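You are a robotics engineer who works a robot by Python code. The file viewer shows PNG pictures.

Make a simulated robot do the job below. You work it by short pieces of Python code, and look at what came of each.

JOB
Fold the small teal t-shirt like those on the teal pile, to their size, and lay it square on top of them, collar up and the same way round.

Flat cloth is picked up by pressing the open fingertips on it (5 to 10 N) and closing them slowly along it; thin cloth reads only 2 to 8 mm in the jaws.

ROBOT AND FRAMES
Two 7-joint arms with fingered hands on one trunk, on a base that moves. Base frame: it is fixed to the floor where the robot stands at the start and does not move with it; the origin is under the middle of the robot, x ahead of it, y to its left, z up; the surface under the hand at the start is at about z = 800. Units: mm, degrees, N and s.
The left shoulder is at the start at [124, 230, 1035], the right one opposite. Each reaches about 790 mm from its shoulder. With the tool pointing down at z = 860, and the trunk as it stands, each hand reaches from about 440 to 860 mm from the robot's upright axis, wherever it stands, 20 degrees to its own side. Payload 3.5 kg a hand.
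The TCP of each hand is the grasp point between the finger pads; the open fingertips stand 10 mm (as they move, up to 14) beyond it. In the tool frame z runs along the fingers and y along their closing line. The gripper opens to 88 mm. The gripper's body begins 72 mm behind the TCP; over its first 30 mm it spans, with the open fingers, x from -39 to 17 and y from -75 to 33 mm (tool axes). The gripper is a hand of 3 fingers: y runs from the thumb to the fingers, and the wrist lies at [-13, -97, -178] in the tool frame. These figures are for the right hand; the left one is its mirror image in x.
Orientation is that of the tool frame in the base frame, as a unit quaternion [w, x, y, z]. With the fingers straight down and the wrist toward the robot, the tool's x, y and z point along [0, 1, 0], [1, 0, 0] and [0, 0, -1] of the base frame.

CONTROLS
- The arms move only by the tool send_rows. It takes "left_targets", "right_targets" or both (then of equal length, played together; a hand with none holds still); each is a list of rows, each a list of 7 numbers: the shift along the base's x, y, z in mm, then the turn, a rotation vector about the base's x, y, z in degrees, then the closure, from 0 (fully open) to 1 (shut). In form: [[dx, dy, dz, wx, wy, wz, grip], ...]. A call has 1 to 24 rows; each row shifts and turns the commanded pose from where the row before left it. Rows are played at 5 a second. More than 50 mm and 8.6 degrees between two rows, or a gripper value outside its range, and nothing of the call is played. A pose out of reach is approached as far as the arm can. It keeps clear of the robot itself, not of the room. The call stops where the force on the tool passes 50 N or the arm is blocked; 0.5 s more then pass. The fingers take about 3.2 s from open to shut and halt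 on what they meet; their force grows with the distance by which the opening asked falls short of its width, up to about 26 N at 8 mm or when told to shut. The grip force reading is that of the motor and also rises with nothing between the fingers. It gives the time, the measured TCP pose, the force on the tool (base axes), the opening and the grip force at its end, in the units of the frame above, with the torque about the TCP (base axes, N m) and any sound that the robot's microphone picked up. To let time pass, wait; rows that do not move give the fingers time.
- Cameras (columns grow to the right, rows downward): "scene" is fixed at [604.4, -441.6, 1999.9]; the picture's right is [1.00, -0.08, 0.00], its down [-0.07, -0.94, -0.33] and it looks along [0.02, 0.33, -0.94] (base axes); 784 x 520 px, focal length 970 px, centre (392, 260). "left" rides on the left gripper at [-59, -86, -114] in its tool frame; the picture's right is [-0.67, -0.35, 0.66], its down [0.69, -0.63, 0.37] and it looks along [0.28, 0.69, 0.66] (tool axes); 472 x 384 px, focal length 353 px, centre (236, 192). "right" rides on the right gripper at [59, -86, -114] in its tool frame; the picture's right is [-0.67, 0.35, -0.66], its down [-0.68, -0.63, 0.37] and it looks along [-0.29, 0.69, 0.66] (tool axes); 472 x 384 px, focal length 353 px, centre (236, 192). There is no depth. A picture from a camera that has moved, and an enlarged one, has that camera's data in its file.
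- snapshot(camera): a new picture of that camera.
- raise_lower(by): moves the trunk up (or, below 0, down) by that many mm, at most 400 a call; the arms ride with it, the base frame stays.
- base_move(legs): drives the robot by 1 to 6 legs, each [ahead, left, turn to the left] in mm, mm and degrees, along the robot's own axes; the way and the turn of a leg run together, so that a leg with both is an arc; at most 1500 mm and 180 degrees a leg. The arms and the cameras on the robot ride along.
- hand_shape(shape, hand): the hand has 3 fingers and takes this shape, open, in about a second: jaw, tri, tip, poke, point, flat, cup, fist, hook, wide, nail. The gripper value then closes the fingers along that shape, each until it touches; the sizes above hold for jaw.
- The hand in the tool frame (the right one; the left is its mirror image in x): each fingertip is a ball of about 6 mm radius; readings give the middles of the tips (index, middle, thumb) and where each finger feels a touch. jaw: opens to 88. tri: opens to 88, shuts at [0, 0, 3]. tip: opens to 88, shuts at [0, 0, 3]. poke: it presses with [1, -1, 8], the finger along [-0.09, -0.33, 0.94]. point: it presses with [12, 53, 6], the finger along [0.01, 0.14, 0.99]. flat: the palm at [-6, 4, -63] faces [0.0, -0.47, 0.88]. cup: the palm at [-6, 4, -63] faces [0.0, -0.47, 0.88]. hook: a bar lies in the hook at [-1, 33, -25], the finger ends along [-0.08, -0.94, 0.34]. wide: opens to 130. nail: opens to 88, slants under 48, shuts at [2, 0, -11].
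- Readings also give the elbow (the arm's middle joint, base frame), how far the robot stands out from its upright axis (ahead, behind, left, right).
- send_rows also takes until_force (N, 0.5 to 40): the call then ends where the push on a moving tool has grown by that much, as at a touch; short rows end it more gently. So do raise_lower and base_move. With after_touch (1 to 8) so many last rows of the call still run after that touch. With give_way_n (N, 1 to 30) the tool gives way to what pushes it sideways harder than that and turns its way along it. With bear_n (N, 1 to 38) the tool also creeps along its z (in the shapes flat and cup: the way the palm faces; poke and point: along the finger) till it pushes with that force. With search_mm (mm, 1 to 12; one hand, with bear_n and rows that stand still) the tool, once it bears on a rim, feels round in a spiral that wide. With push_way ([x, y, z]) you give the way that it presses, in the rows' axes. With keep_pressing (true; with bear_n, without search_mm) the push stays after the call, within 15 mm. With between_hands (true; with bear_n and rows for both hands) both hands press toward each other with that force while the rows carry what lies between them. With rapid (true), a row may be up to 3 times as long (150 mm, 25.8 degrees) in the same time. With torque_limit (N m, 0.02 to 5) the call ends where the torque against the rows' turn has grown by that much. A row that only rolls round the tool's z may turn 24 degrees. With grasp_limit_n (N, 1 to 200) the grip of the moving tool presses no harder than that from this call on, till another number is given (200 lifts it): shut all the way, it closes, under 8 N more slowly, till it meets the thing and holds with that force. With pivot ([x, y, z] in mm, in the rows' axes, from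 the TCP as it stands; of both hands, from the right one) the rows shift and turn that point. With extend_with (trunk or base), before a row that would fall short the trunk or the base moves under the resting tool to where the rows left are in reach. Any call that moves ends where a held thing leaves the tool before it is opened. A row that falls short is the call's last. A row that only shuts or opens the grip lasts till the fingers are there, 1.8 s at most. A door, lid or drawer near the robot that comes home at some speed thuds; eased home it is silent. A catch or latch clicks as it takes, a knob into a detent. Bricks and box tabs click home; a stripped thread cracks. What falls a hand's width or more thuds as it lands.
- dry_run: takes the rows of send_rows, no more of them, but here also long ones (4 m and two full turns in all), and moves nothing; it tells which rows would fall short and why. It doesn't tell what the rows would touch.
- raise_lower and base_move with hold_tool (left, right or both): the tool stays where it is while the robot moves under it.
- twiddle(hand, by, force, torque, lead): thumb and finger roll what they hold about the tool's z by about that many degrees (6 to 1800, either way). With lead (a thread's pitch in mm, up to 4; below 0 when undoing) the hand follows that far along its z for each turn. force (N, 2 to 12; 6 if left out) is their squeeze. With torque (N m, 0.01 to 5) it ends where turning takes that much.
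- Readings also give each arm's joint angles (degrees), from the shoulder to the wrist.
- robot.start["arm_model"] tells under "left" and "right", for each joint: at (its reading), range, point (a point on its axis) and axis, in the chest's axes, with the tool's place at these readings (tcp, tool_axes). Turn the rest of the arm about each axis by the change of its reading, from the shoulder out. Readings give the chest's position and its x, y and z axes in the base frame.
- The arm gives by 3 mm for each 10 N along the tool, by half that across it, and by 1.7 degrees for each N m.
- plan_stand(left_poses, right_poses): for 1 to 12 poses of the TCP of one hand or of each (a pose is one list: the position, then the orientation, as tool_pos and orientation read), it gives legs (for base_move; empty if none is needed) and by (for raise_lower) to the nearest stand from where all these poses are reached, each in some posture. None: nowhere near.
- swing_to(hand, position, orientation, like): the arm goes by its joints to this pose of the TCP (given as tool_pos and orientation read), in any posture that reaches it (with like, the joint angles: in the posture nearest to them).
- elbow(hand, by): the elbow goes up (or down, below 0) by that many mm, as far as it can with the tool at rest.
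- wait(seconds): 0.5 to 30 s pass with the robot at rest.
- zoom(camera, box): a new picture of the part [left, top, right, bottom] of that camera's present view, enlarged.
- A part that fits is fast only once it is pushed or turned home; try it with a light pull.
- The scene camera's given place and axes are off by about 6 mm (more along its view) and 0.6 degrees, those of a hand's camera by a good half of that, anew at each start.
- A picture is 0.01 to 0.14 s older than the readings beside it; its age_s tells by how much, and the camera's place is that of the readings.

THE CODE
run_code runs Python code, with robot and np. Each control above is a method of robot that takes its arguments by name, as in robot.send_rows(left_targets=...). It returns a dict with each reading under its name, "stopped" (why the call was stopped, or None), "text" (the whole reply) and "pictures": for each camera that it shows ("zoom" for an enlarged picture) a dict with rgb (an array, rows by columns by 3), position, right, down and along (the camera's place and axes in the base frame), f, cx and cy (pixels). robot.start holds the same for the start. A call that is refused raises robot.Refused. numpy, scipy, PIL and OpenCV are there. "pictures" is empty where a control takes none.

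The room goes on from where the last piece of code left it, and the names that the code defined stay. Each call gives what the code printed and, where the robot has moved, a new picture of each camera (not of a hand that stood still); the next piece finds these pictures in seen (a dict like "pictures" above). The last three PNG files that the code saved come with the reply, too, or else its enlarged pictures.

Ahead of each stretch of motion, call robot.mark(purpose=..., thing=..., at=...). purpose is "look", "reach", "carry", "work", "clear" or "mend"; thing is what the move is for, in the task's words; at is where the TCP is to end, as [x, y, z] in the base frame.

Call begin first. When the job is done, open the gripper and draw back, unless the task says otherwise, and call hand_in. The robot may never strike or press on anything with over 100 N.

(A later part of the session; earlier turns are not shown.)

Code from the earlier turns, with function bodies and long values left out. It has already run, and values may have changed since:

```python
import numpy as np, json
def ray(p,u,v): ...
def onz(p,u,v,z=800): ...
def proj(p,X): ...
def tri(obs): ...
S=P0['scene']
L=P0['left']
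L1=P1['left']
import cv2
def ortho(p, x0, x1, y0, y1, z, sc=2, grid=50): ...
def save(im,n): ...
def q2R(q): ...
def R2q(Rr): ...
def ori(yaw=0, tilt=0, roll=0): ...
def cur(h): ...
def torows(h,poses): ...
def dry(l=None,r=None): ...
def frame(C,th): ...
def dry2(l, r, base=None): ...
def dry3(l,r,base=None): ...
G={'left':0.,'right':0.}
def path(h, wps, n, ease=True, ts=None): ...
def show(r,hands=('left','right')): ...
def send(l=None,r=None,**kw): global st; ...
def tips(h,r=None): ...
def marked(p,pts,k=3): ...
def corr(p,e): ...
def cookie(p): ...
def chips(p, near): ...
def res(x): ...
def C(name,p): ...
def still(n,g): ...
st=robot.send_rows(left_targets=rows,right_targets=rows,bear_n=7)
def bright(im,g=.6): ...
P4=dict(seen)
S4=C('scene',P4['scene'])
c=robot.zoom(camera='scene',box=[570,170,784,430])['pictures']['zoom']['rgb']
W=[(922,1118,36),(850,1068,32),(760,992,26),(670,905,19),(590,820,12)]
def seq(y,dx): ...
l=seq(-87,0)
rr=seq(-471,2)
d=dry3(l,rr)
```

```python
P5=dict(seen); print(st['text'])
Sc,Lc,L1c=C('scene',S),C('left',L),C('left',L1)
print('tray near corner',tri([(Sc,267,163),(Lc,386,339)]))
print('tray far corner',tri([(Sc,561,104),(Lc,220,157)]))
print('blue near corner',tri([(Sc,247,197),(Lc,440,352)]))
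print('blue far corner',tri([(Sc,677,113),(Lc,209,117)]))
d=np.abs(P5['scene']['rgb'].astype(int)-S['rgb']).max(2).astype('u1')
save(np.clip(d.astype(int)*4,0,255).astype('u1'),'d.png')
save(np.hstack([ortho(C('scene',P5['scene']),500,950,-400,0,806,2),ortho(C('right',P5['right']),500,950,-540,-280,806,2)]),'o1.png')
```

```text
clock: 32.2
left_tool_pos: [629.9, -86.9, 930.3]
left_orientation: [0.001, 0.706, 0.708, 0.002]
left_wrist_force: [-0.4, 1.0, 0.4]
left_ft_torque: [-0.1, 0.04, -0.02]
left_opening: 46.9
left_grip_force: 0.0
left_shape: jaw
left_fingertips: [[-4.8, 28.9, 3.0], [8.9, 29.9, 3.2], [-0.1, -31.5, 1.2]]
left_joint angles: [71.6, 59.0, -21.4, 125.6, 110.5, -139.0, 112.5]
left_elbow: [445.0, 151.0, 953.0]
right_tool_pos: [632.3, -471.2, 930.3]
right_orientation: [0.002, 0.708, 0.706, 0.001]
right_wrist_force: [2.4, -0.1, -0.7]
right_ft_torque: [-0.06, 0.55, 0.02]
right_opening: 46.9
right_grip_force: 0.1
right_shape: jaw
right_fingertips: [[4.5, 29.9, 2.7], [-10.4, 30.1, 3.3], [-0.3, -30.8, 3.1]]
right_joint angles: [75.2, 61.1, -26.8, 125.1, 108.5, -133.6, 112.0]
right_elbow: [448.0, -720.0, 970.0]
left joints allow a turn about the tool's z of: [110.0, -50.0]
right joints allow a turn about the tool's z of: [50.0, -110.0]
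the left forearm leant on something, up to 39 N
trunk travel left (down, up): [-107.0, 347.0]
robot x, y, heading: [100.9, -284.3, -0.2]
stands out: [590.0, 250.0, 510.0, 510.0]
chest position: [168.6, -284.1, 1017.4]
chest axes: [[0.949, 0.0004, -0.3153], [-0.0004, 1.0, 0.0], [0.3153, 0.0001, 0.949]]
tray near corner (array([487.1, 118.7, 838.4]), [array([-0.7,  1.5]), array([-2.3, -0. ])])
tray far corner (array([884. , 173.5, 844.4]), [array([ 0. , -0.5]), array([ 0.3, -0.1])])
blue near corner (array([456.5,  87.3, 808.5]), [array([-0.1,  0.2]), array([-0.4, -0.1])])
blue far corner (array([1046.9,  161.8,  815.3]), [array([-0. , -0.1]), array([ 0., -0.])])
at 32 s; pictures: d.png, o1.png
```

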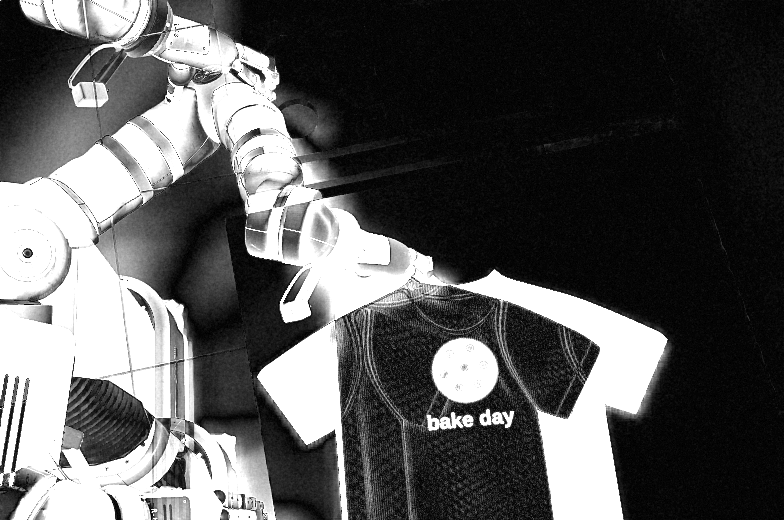

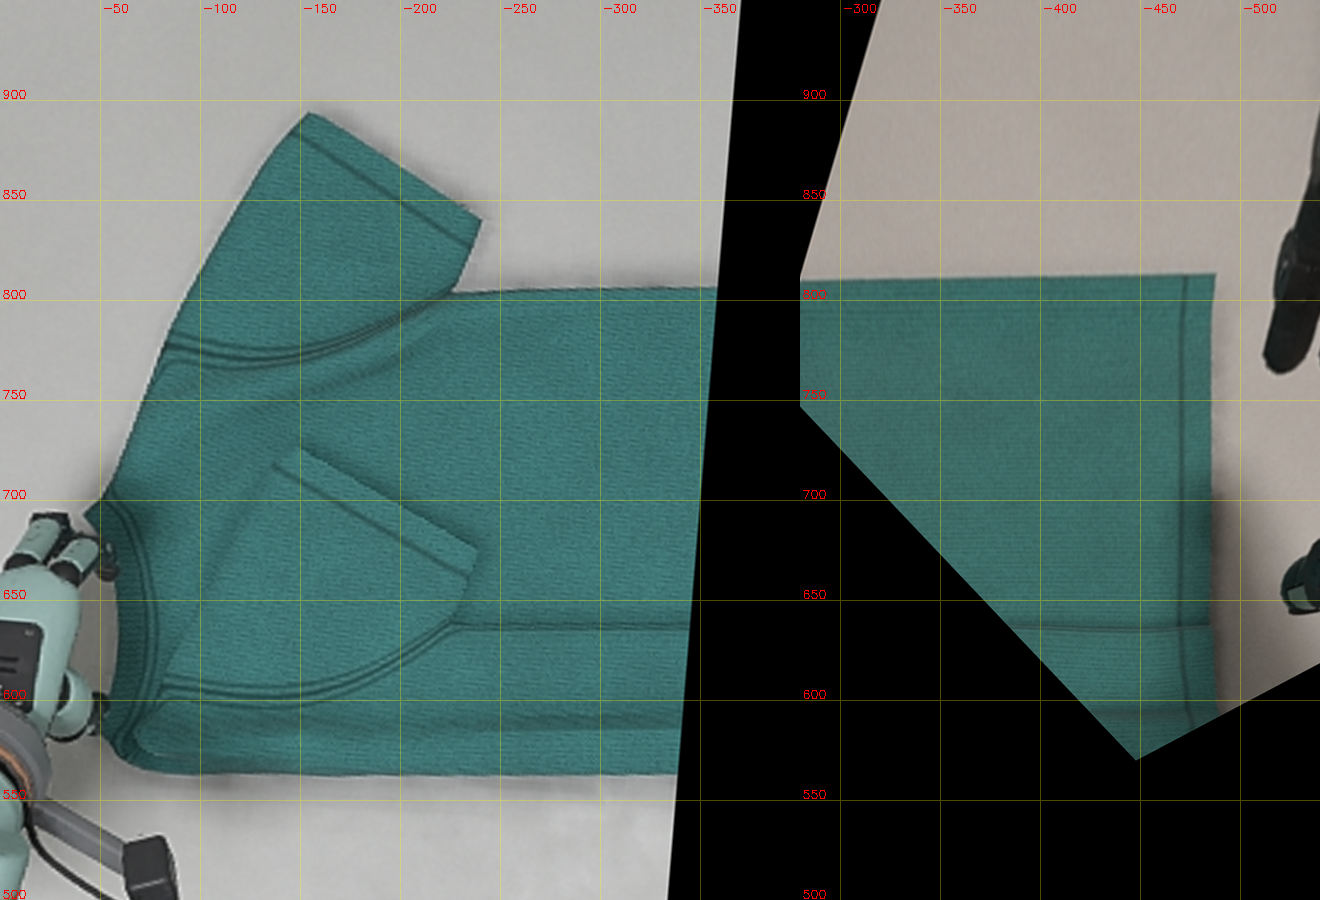

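```python
KEYS=['tool_pos','wrist_force','opening','grip_force','elbow','joint angles']
robot.mark(purpose='mend',thing='left elbow clear of the side table',at=[630,-87,930])
st=robot.elbow(hand='left',by=200); show(st,['left'])
robot.mark(purpose='reach',thing='small teal t-shirt',at=[843,-175,845])
l=path('left',[((760,-140,905),ori(),.48),((838,-175,848),ori(),.51)],9); rr=path('right',[((720,-470,905),ori(),.55),((783,-470,848),ori(),.63)],9)
d=dry3(l,rr); print(d)
if d.startswith('every'): send(l,rr)
```

```text
stopped None clock 34.0
left tool_pos=[630.4, -86.8, 930.0] wrist_force=[-1.6, 0.6, -0.3] opening=46.9 grip_force=0.1 elbow=[389.0, 175.0, 1145.0] joint angles=[127.0, 83.8, -94.5, 127.4, 97.3, -81.2, 99.7]
every row is in reach
stopped None clock 36.4
left tool_pos=[837.2, -175.8, 847.9] wrist_force=[-0.5, 1.8, 0.3] opening=43.9 grip_force=0.1 elbow=[518.0, 20.0, 1074.0] joint angles=[112.7, 43.7, -92.7, 68.1, 91.9, -65.7, 76.4]
right tool_pos=[782.3, -470.3, 848.2] wrist_force=[3.5, 1.3, 1.1] opening=33.7 grip_force=0.0 elbow=[478.0, -640.0, 900.0] joint angles=[71.8, 39.9, -24.0, 89.3, 71.7, -110.9, 72.6]
  > left joints allow a turn about the tool's z of: [70.0, -60.0]
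  > right joints allow a turn about the tool's z of: [60.0, -100.0]
at 36 s; pictures: scene, right, left
```

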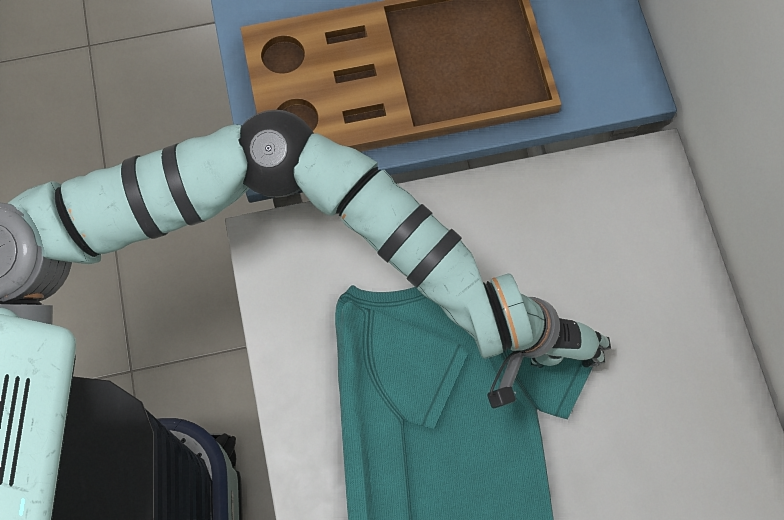

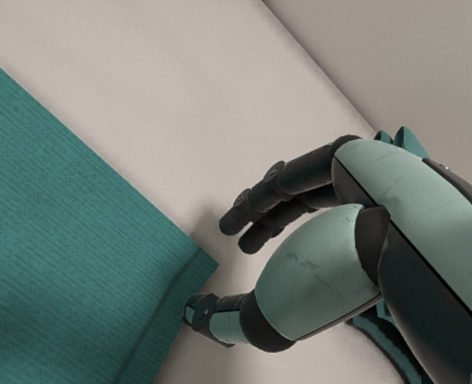

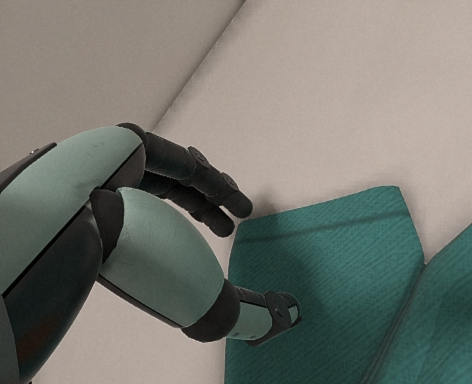

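```python
P6=dict(seen)
print('hem corner',onz(C('right',P6['right']),219,265,803))
Lc=C('left',P6['left']); print('sleeve',onz(Lc,240,224,804),onz(Lc,398,186,804),onz(Lc,425,265,804))
robot.mark(purpose='reach',thing='small teal t-shirt',at=[786,-470,811])
st=robot.elbow(hand='right',by=170); show(st,['right'])
```

```text
hem corner [ 812.2 -490.5  803. ]
sleeve [ 895.2 -155.3  804. ] [ 841.2 -239.7  804. ] [ 805.  -223.8  804. ]
stopped None clock 38.0
right tool_pos=[783.0, -470.8, 848.3] wrist_force=[1.6, 2.3, 0.3] opening=33.7 grip_force=0.1 elbow=[477.0, -683.0, 1070.0] joint angles=[106.1, 62.7, -85.3, 90.7, 86.4, -69.5, 80.3]
at 38 s; pictures: scene
```

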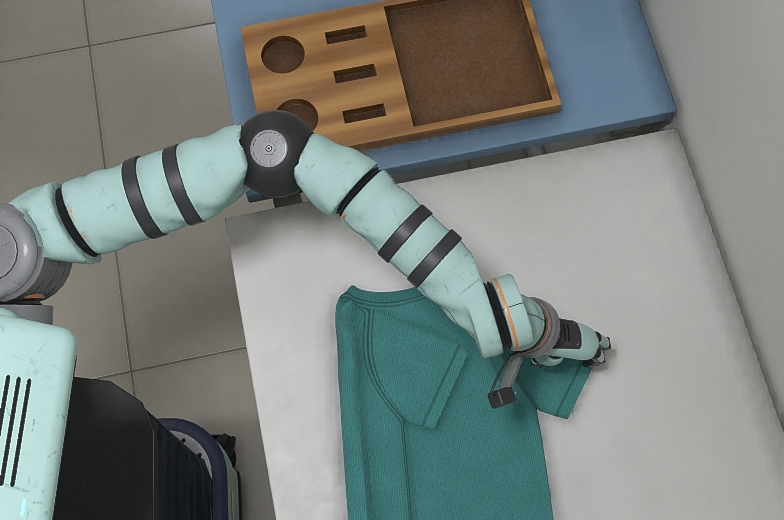

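```python
show(st); print(G)
for c in ('scene','left','right'):
    q=robot.snapshot(camera=c); print(q['text'][-120:], q['pictures'][c]['position'])
```

```text
stopped None clock 38.0
left tool_pos=[837.5, -176.0, 847.6] wrist_force=[-2.1, 1.2, 0.0] opening=43.9 grip_force=0.1 elbow=[518.0, 21.0, 1073.0] joint angles=[112.7, 43.8, -92.7, 68.2, 91.9, -65.7, 76.4]
right tool_pos=[783.0, -470.8, 848.3] wrist_force=[1.6, 2.3, 0.3] opening=33.7 grip_force=0.1 elbow=[477.0, -683.0, 1070.0] joint angles=[106.1, 62.7, -85.3, 90.7, 86.4, -69.5, 80.3]
{'left': 0.51, 'right': 0.63}
taken [ 604.4 -441.6 1999.9]
taken [ 751.9 -234.8  960.6]
taken [ 697.3 -412.8  962.2]
at 38 s; pictures: none, as the robot has not moved
```

```python
robot.mark(purpose='reach',thing='small teal t-shirt',at=[843,-176,811])
send(path('left',[((843,-176,817),ori(),.51)],3),path('right',[((786,-472,817),ori(),.63)],3))
robot.mark(purpose='work',thing='small teal t-shirt',at=[822,-176,811])
def pinch_rows(g0,shift,n=10,pre=5,post=2):
    s_=np.array(shift,float)/n
    return still(pre,g0)+[[float(s_[0]),float(s_[1]),0,0,0,0,float(g)] for g in np.linspace(g0,1,n+1)[1:]]+still(post,1)
st=robot.send_rows(left_targets=pinch_rows(.51,(-19,0)),right_targets=pinch_rows(.63,(-14,0)),bear_n=7); G.update(left=1,right=1); show(st)
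```

```text
stopped None clock 39.2
left tool_pos=[843.3, -175.6, 817.4] wrist_force=[-1.1, 1.4, -1.7] opening=43.9 grip_force=0.1 elbow=[522.0, 15.0, 1055.0] joint angles=[109.6, 41.7, -92.7, 65.3, 89.3, -62.7, 75.0]
right tool_pos=[785.9, -471.6, 817.1] wrist_force=[0.3, -0.6, 0.3] opening=33.7 grip_force=0.2 elbow=[481.0, -680.0, 1053.0] joint angles=[102.9, 60.9, -85.8, 89.4, 82.3, -67.5, 81.5]
  > left joints allow a turn about the tool's z of: [60.0, -60.0]
  > right joints allow a turn about the tool's z of: [100.0, -100.0]
stopped None clock 43.1
left tool_pos=[824.2, -176.7, 809.5] wrist_force=[-0.9, 0.5, 6.8] opening=6.5 grip_force=25.5 elbow=[518.0, 28.0, 1055.0] joint angles=[109.2, 44.2, -93.4, 72.1, 85.9, -63.0, 80.7]
right tool_pos=[771.6, -471.6, 810.0] wrist_force=[1.1, 3.1, 5.8] opening=5.1 grip_force=26.2 elbow=[477.0, -687.0, 1051.0] joint angles=[101.8, 62.3, -85.9, 93.2, 80.0, -67.7, 84.7]
  > right_touch: [[8.1, 10.2, 10.4], -, -]
  > left joints allow a turn about the tool's z of: [70.0, -60.0]
  > right joints allow a turn about the tool's z of: [100.0, -100.0]
at 43 s; pictures: scene, right, left
```

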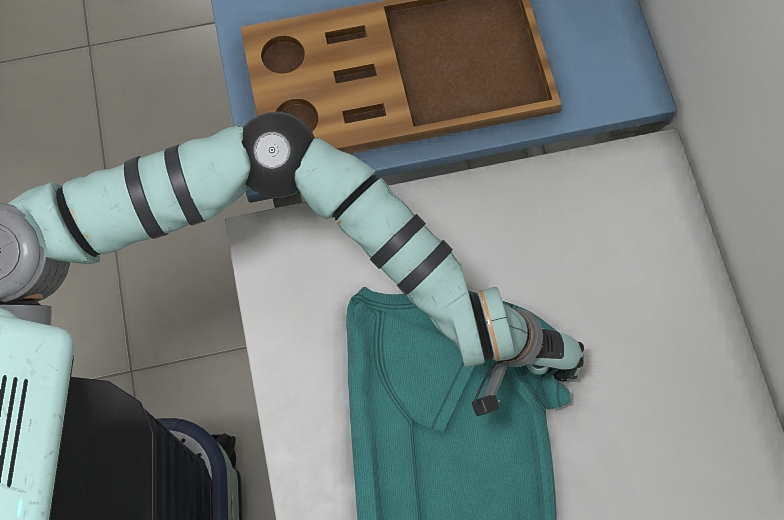

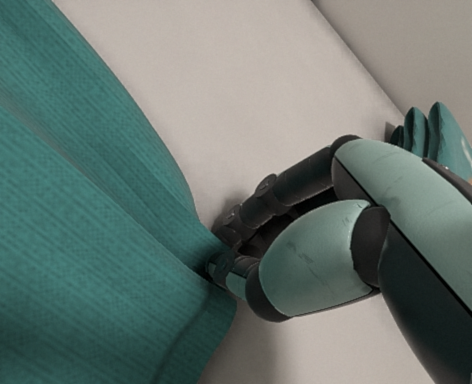

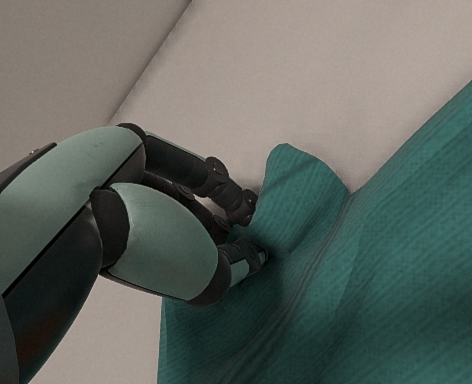

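```python
P7=dict(seen)
a=robot.zoom(camera='left',box=[170,120,370,340])['pictures']['zoom']['rgb']
b=robot.zoom(camera='right',box=[110,140,310,360])['pictures']['zoom']['rgb']
save(cv2.resize(bright(np.hstack([a,b])),None,fx=1.5,fy=1.5,interpolation=cv2.INTER_CUBIC),'a.png')
zs=robot.zoom(camera='scene',box=[320,270,620,520])['pictures']['zoom']
save(ortho(C('scene',zs),520,900,-380,0,808,2.5),'o1.png')
```

```text
at 43 s; pictures: a.png, o1.png
```

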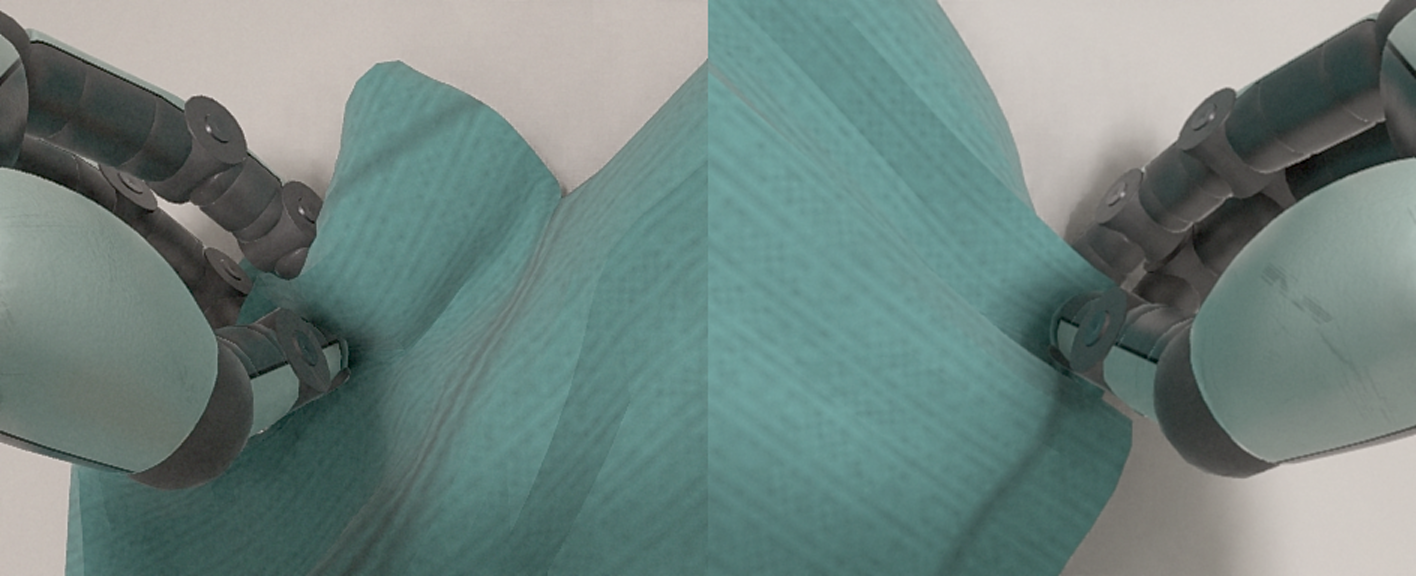

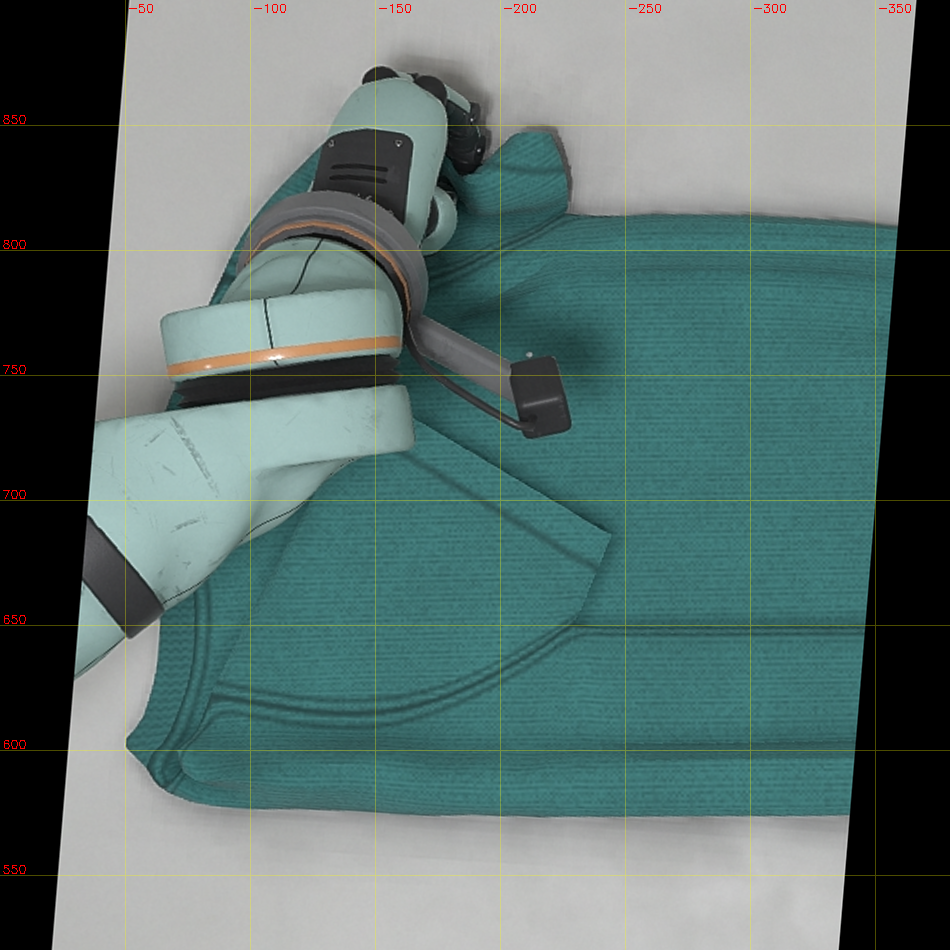

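```python
robot.mark(purpose='work',thing='small teal t-shirt',at=[672,-177,826])
ts=[0,1,2,3,4]
l=path('left',[((808,-177,858),ori(0,3),1),((756,-177,890),ori(0,7),1),((702,-177,872),ori(0,11),1),((672,-177,828),ori(0,14),1)],16,ts=ts)
rr=path('right',[((768,-472,830),ori(0,3),1),((754,-472,845),ori(0,7),1),((738,-472,842),ori(0,11),1),((727,-472,828),ori(0,14),1)],16,ts=ts)
d=dry3(l,rr); print(d)
if d.startswith('every'): send(l,rr)
zs=robot.zoom(camera='scene',box=[320,270,620,520])['pictures']['zoom']
save(ortho(C('scene',zs),520,900,-380,0,812,2.5),'o1.png')
```

```text
every row is in reach
stopped None clock 46.9
left tool_pos=[671.4, -176.1, 824.3] wrist_force=[0.2, 1.7, 0.6] opening=4.8 grip_force=25.9 elbow=[483.0, 98.0, 1087.0] joint angles=[112.3, 59.9, -98.7, 124.1, 62.3, -86.9, 131.2]
right tool_pos=[727.5, -471.9, 824.8] wrist_force=[2.6, -1.2, -0.5] opening=0.0 grip_force=26.2 elbow=[447.0, -724.0, 1049.0] joint angles=[97.6, 70.8, -84.4, 115.5, 57.3, -73.7, 107.4]
  > left joints allow a turn about the tool's z of: [60.0, -30.0]
  > right joints allow a turn about the tool's z of: [50.0, -40.0]
at 47 s; pictures: scene, right, left, o1.png
```

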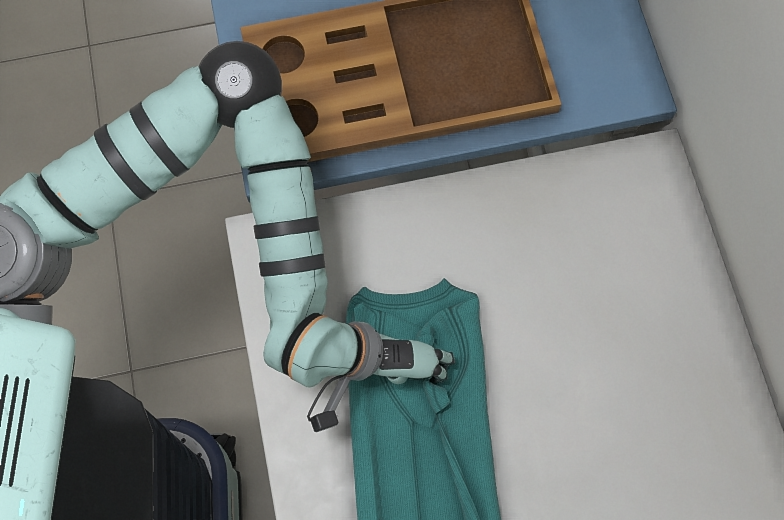

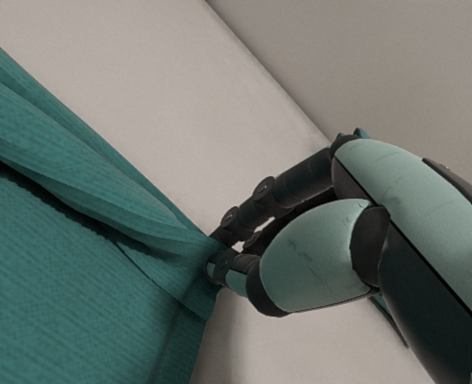

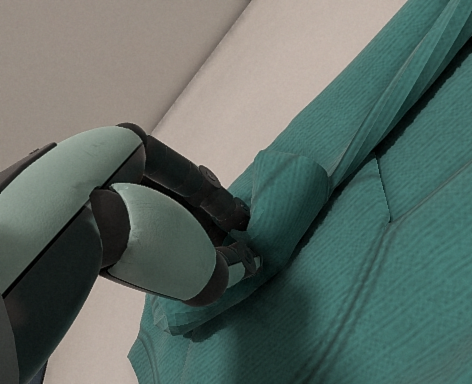

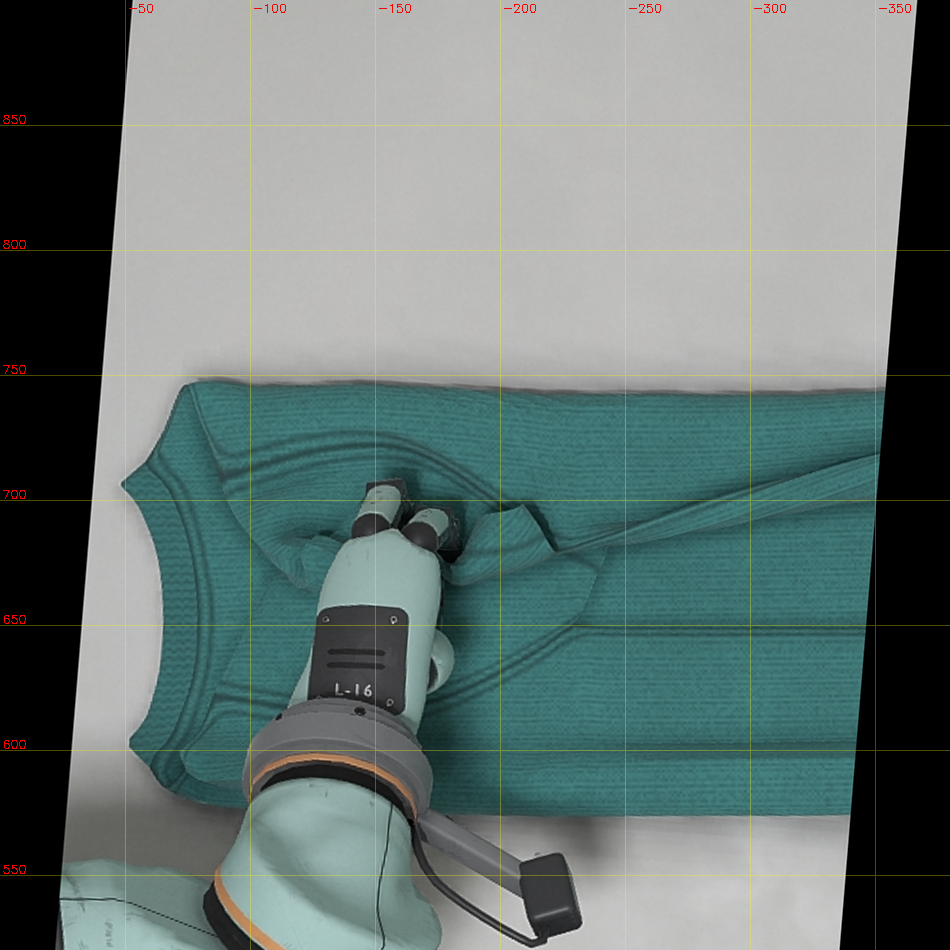

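```python
P8=dict(seen)
a=robot.zoom(camera='left',box=[130,130,370,360])['pictures']['zoom']['rgb']
b=robot.zoom(camera='right',box=[90,160,290,350])['pictures']['zoom']['rgb']
save(cv2.resize(bright(np.hstack([a,b])),None,fx=1.5,fy=1.5,interpolation=cv2.INTER_CUBIC),'a.png')
print(st['left_fingertips'],st['right_fingertips'])
```

```text
[[-3.5, 7.4, 3.2], [10.2, 8.1, 1.8], [3.2, -0.8, -0.1]] [[6.2, 8.9, 4.1], [-10.3, 4.7, 2.9], [0.5, -1.5, 1.5]]
at 47 s; pictures: a.png
```

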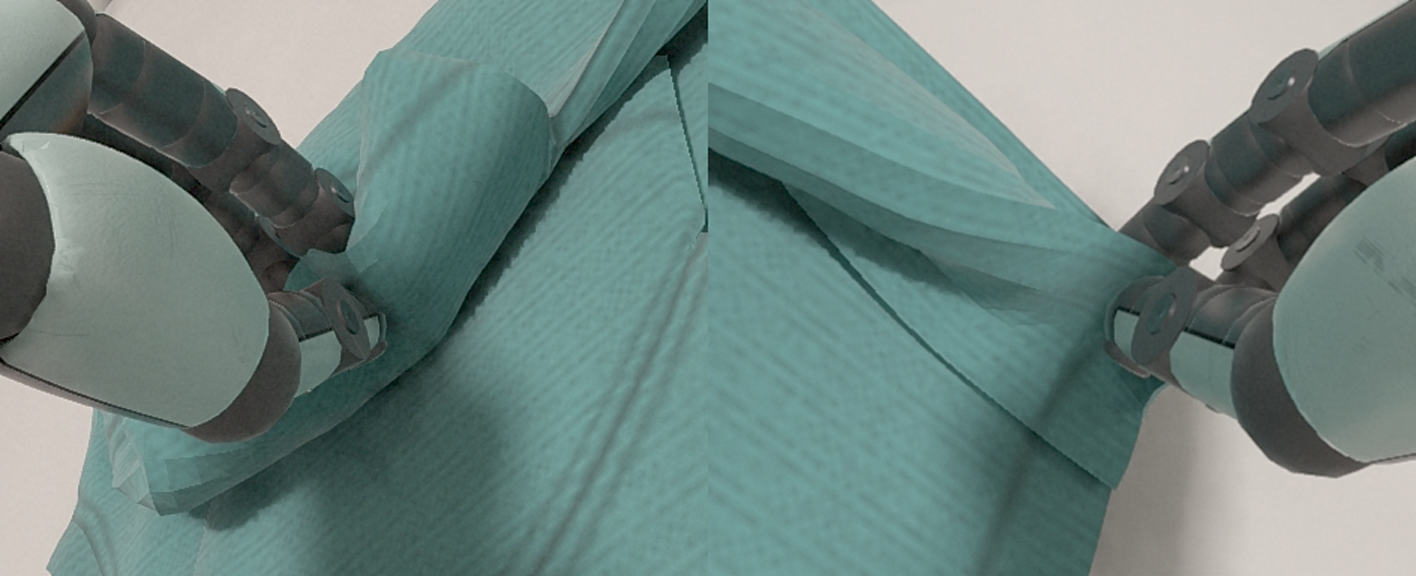

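```python
Rc=C('right',P8['right'])
print(onz(Rc,205,320,808),onz(Rc,100,224,808),onz(Rc,190,383,804))
save(bright(ortho(Rc,620,800,-520,-340,810,5,25),.7),'o1.png')
```

```text
[ 712.1 -481.1  808. ] [ 715.  -421.8  808. ] [ 688.  -485.6  804. ]
at 47 s; pictures: o1.png
```

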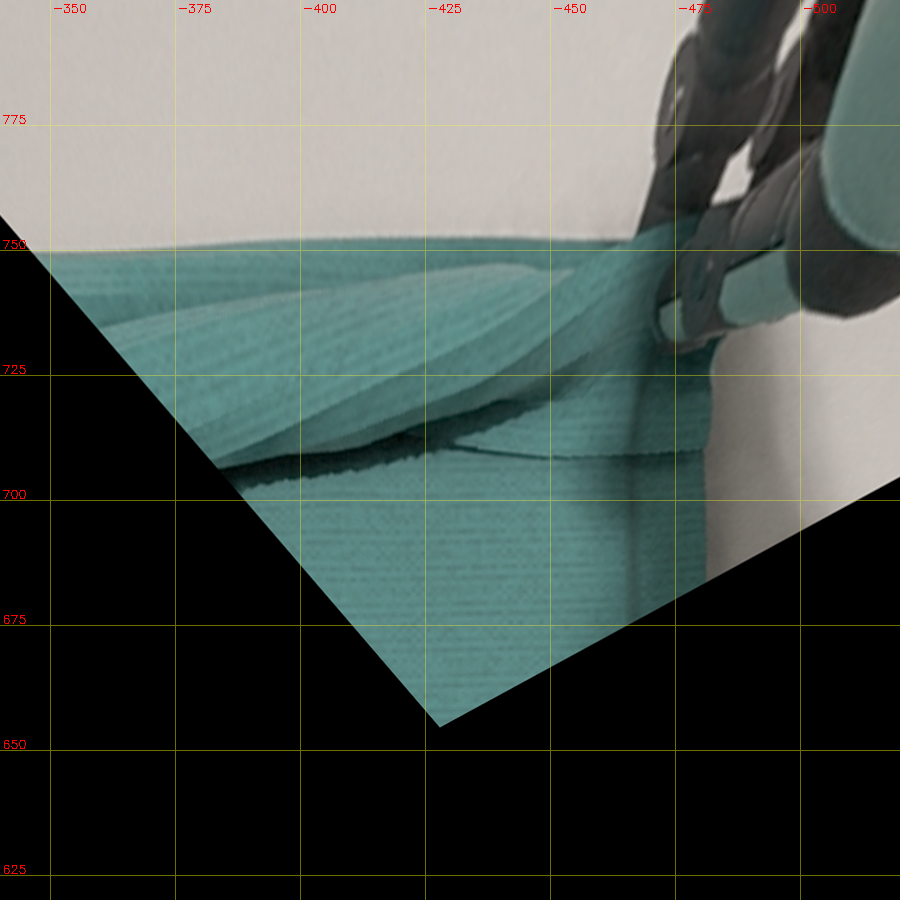

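```python
robot.mark(purpose='clear',thing='small teal t-shirt',at=[600,-200,900])
def rel(x0,y,z0,tail,n=6,g1=.55,dx=20):
    out=[]
    for i in range(1,n+1):
        u=i/n; out.append(((x0-dx*u,y,z0+3*u),ori(0,14-14*u),1-(1-g1)*u))
    for x,yy,z in tail: out.append(((x,yy,z),ori(0,0),g1))
    return out
l=rel(671.5,-176,824.5,[(642,-176,829),(632,-176,831),(621,-176,834),(610,-176,839),(600,-176,847),(594,-177,862),(592,-182,884),(594,-192,905)])
rr=rel(727.5,-472,825,[(701,-472,829),(694,-472,830),(687,-472,832),(680,-472,836),(674,-472,844),(671,-473,860),(671,-478,884),(674,-488,905)])
d=dry3(l,rr); print(d)
if d.startswith('every'): send(l,rr)
```

```text
every row is in reach
stopped None clock 50.1
left tool_pos=[594.5, -191.9, 904.8] wrist_force=[-1.5, 1.8, 0.2] opening=36.0 grip_force=0.0 elbow=[455.0, 96.0, 1163.0] joint angles=[129.4, 64.0, -95.0, 130.2, 96.8, -89.1, 125.3]
right tool_pos=[674.3, -488.4, 905.0] wrist_force=[2.1, 3.1, 0.4] opening=38.1 grip_force=0.1 elbow=[415.0, -739.0, 1109.0] joint angles=[111.9, 79.6, -83.3, 118.3, 93.0, -81.0, 93.5]
  > left joints allow a turn about the tool's z of: [130.0, -80.0]
  > right joints allow a turn about the tool's z of: [100.0, -110.0]
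at 50 s; pictures: scene, right, left
```

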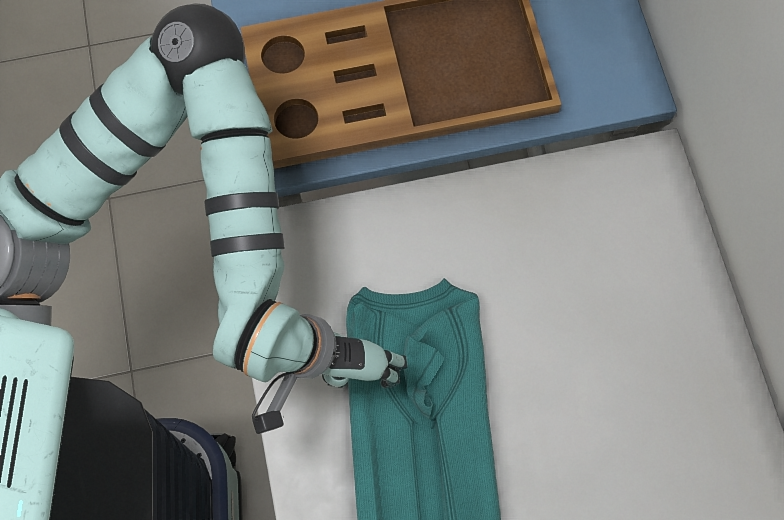

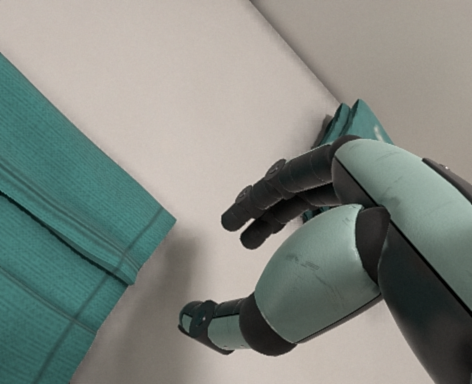

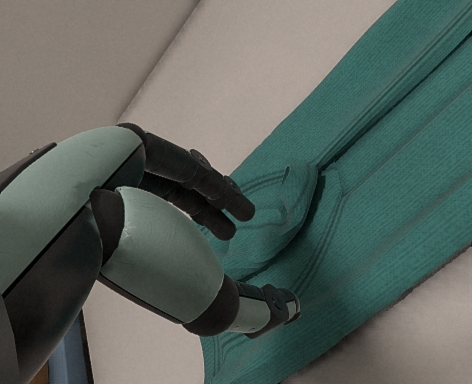

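```python
P9=dict(seen)
a=robot.zoom(camera='left',box=[190,140,360,320])['pictures']['zoom']['rgb']
b=robot.zoom(camera='right',box=[0,170,200,370])['pictures']['zoom']['rgb']
save(cv2.resize(bright(np.hstack([a,b])),None,fx=1.5,fy=1.5,interpolation=cv2.INTER_CUBIC),'a.png')
zs=robot.zoom(camera='scene',box=[320,270,520,450])['pictures']['zoom']
save(bright(ortho(C('scene',zs),550,780,-270,-30,812,4),.75),'o1.png')
save(np.hstack([bright(ortho(C('left',P9['left']),540,800,-420,-130,810,2.5),.75),bright(ortho(C('right',P9['right']),540,800,-520,-330,808,2.5),.75)]),'o2.png')
```

```text
at 50 s; pictures: a.png, o1.png, o2.png
```

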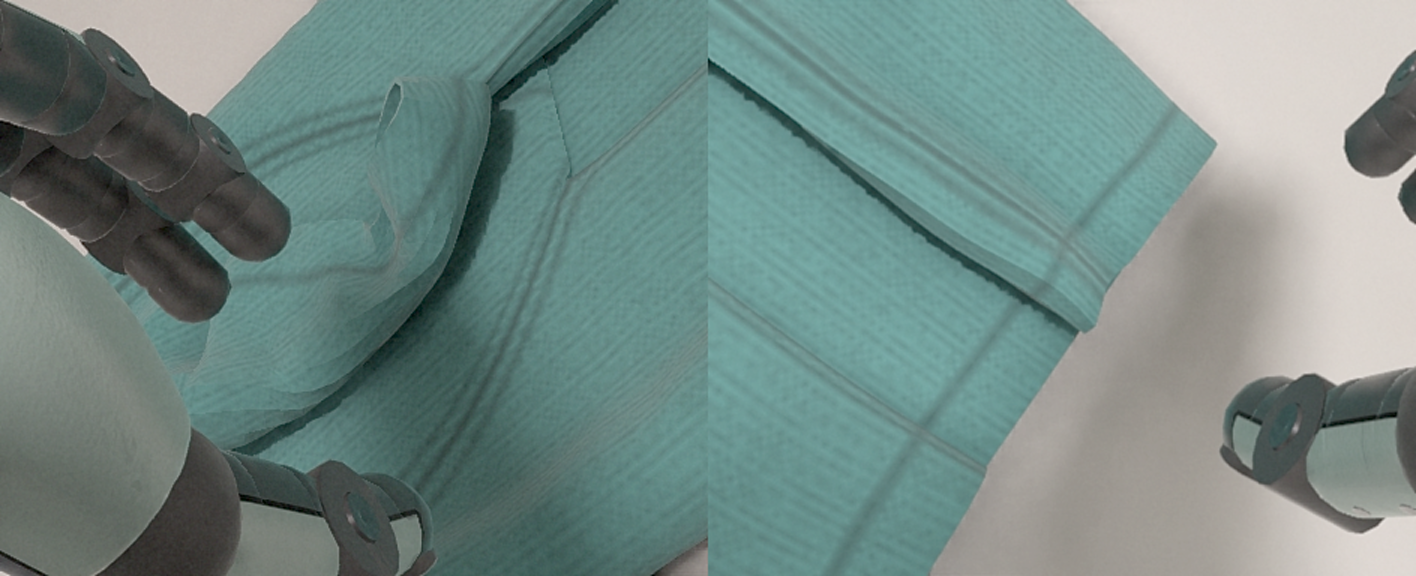

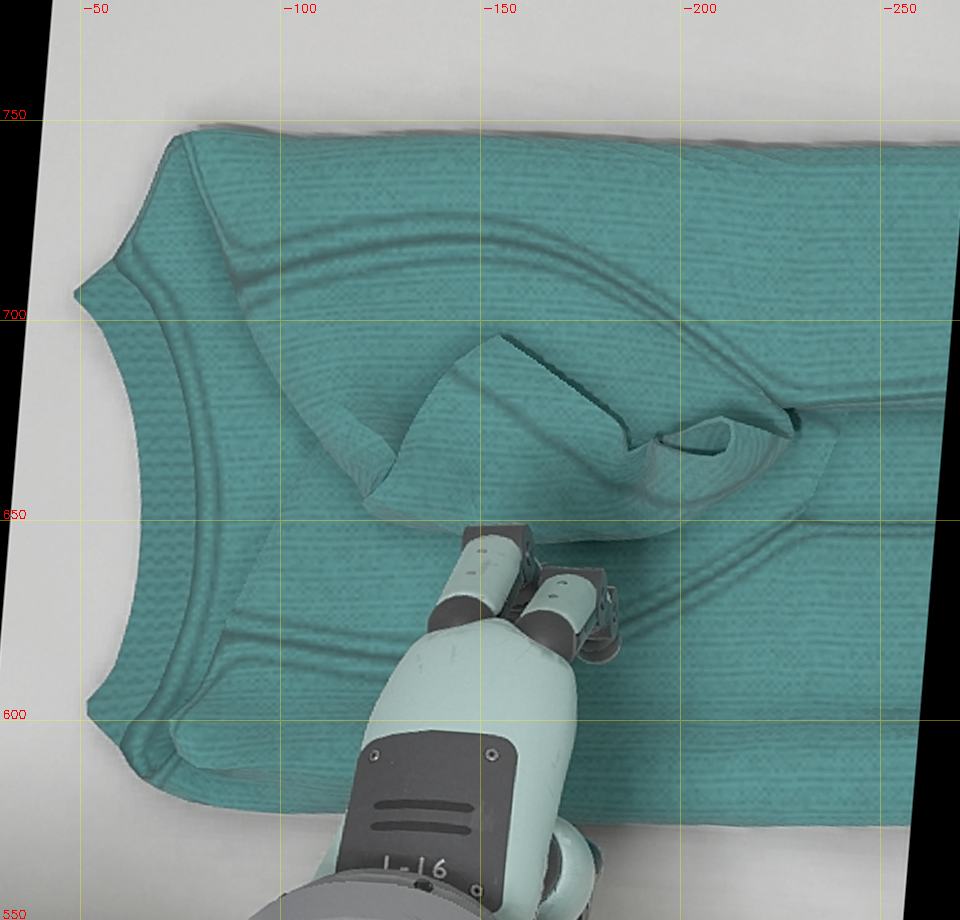

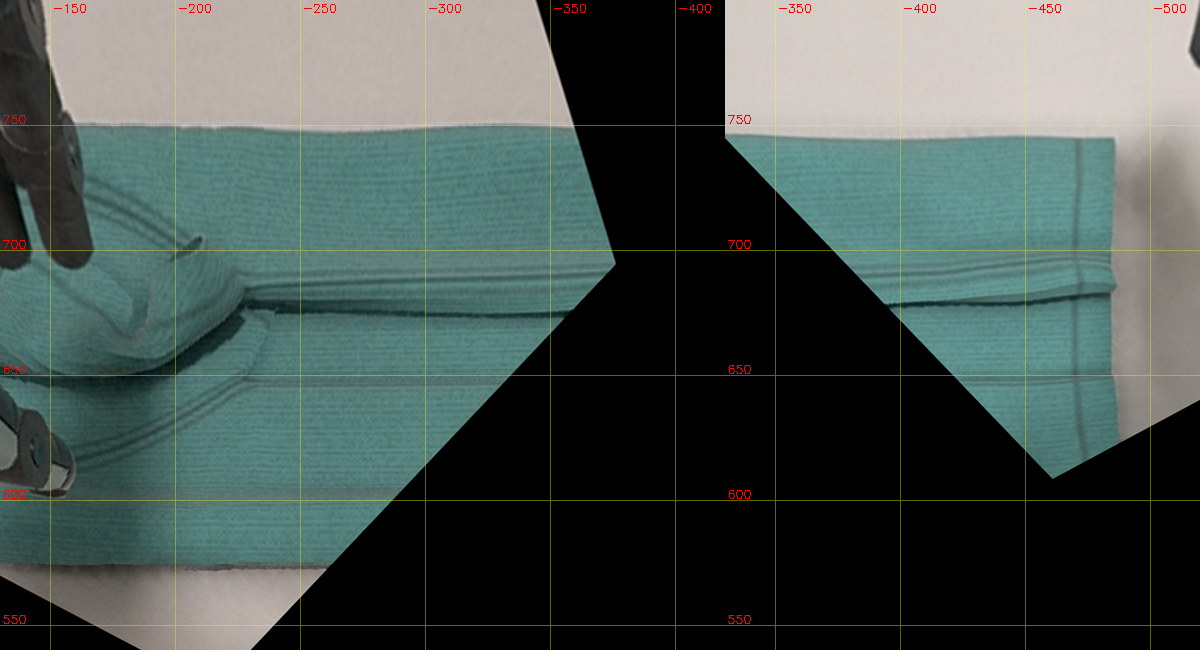

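```python
zl=robot.zoom(camera='left',box=[215,150,335,270])['pictures']['zoom']
zs=robot.zoom(camera='scene',box=[370,320,490,430])['pictures']['zoom']
zlc,zsc=C('left',zl),C('scene',zs)
save(cv2.resize(bright(zl['rgb']),None,fx=2,fy=2,interpolation=cv2.INTER_CUBIC),'a.png')
save(bright(zs['rgb'],.75),'b.png')
```

```text
at 50 s; pictures: a.png, b.png
```

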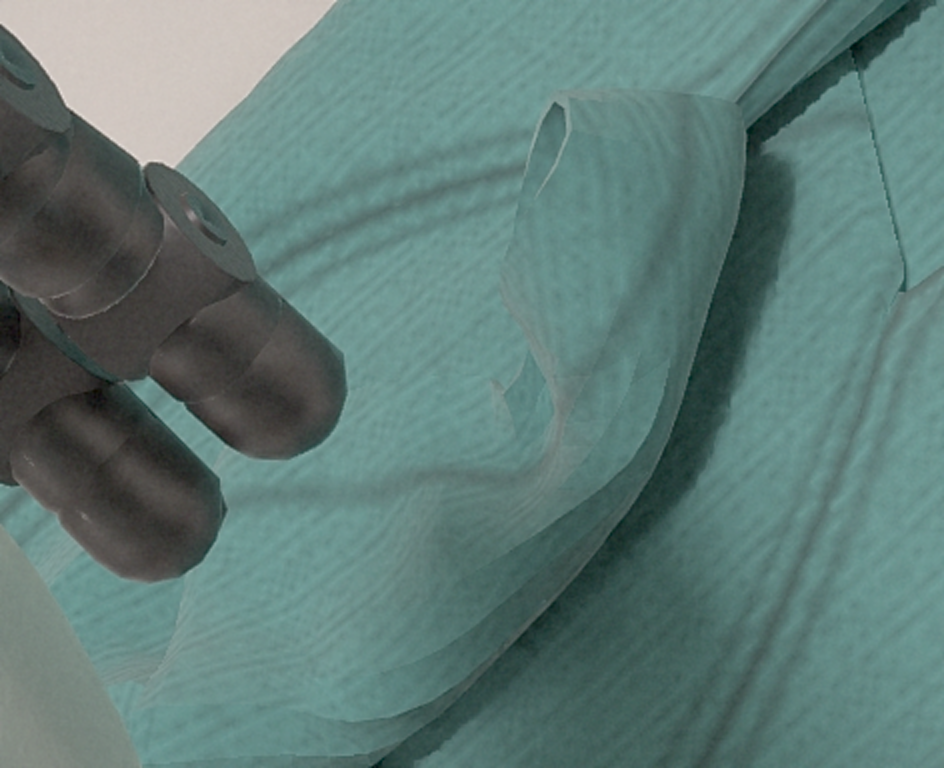

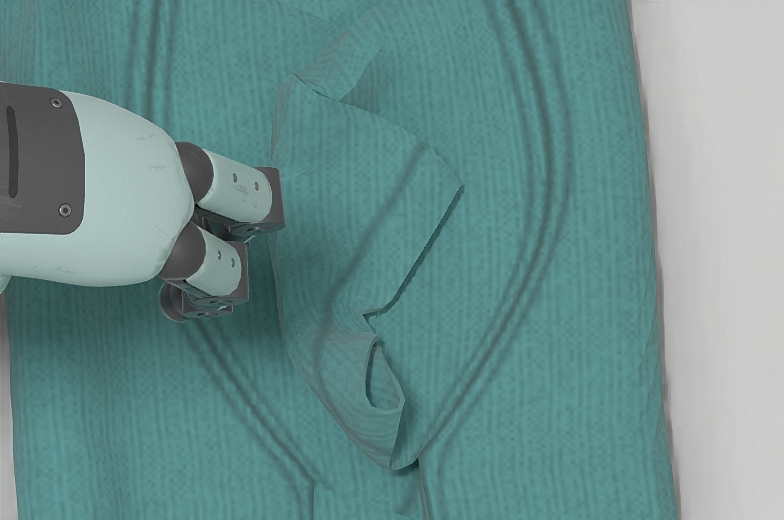

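```python
for n,a,b in [('cuff low corner',(555,98),(398,411)),('cuff mid',(502,275),(376,342)),('kink',(492,385),(364,316)),('armpit-ish',(742,103),(393,468)),('first armpit',(903,291),(316,480)),('topfold',(150,680),(297,76)),('seam kink',(562,410),(325,335))]:
    print(n,tri([(zlc,a[0]/2,a[1]/2),(zsc,*b)]))
```

```text
cuff low corner (array([ 672. , -218.6,  846.4]), [array([ 3.5, -2.6]), array([-0.3, -3.9])])
cuff mid (array([ 668.6, -199.1,  835.8]), [array([ 0.9, -0.7]), array([-0.1, -1.2])])
kink (array([ 666.6, -188.9,  825.6]), [array([ 4.1, -3.7]), array([-1.1, -5. ])])
armpit-ish (array([ 670.5, -230.1,  826.2]), [array([ 0.6, -0.4]), array([ 0. , -0.8])])
first armpit (array([ 651.4, -227.8,  806.5]), [array([ 1.5, -0.8]), array([ 0.1, -1.6])])
topfold (array([ 656.4, -133.9,  841.1]), [array([-13.6,  18.2]), array([ 9.2, 17.4])])
seam kink (array([ 656.1, -193.9,  826.9]), [array([ 2.3, -2. ]), array([-0.5, -2.8])])
at 50 s; pictures: none, as the robot has not moved
```

```python
robot.mark(purpose='mend',thing='curled sleeve of the teal t-shirt',at=[625,-185,828])
Qs=ori(-10,-12); off=Qs.apply([2,25,3]); print(off,Qs.apply([0,-25,2]))
f=lambda x,y,z: np.array([x,y,z])-off
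l=path('left',[(f(672,-200,880),Qs,.55),(f(694,-200,845),Qs,.55),(f(690,-199,822),Qs,.55),(f(668,-194,821),Qs,.55),(f(645,-184,821),Qs,.55)],16,ts=[0,3,4.5,6,7.5,9])
d=dry3(l,None); print(d)
if d.startswith('every'): send(l,None)
zs=robot.zoom(camera='scene',box=[320,270,520,450])['pictures']['zoom']
save(bright(ortho(C('scene',zs),550,780,-270,-30,812,3),.75),'o1.png')
a=robot.zoom(camera='left',box=[150,120,370,340])['pictures']['zoom']['rgb']; save(cv2.resize(bright(a),None,fx=1.6,fy=1.6,interpolation=cv2.INTER_CUBIC),'a.png')
```

```text
[23.8 -2.2 -8.1] [-24.5   4.3   3.2]
every row is in reach
stopped None clock 53.5
left tool_pos=[620.9, -181.9, 828.8] wrist_force=[-0.6, 1.3, 0.5] opening=36.0 grip_force=0.0 elbow=[475.0, 103.0, 1107.0] joint angles=[115.9, 62.4, -94.3, 118.5, 95.2, -76.3, 98.5]
right tool_pos=[674.2, -488.0, 904.8] wrist_force=[2.0, 3.9, -0.2] opening=38.1 grip_force=0.1 elbow=[415.0, -740.0, 1109.0] joint angles=[112.0, 79.7, -83.3, 118.4, 93.0, -81.1, 93.6]
  > left joints allow a turn about the tool's z of: [120.0, -90.0]
at 54 s; pictures: scene, left, o1.png, a.png
```

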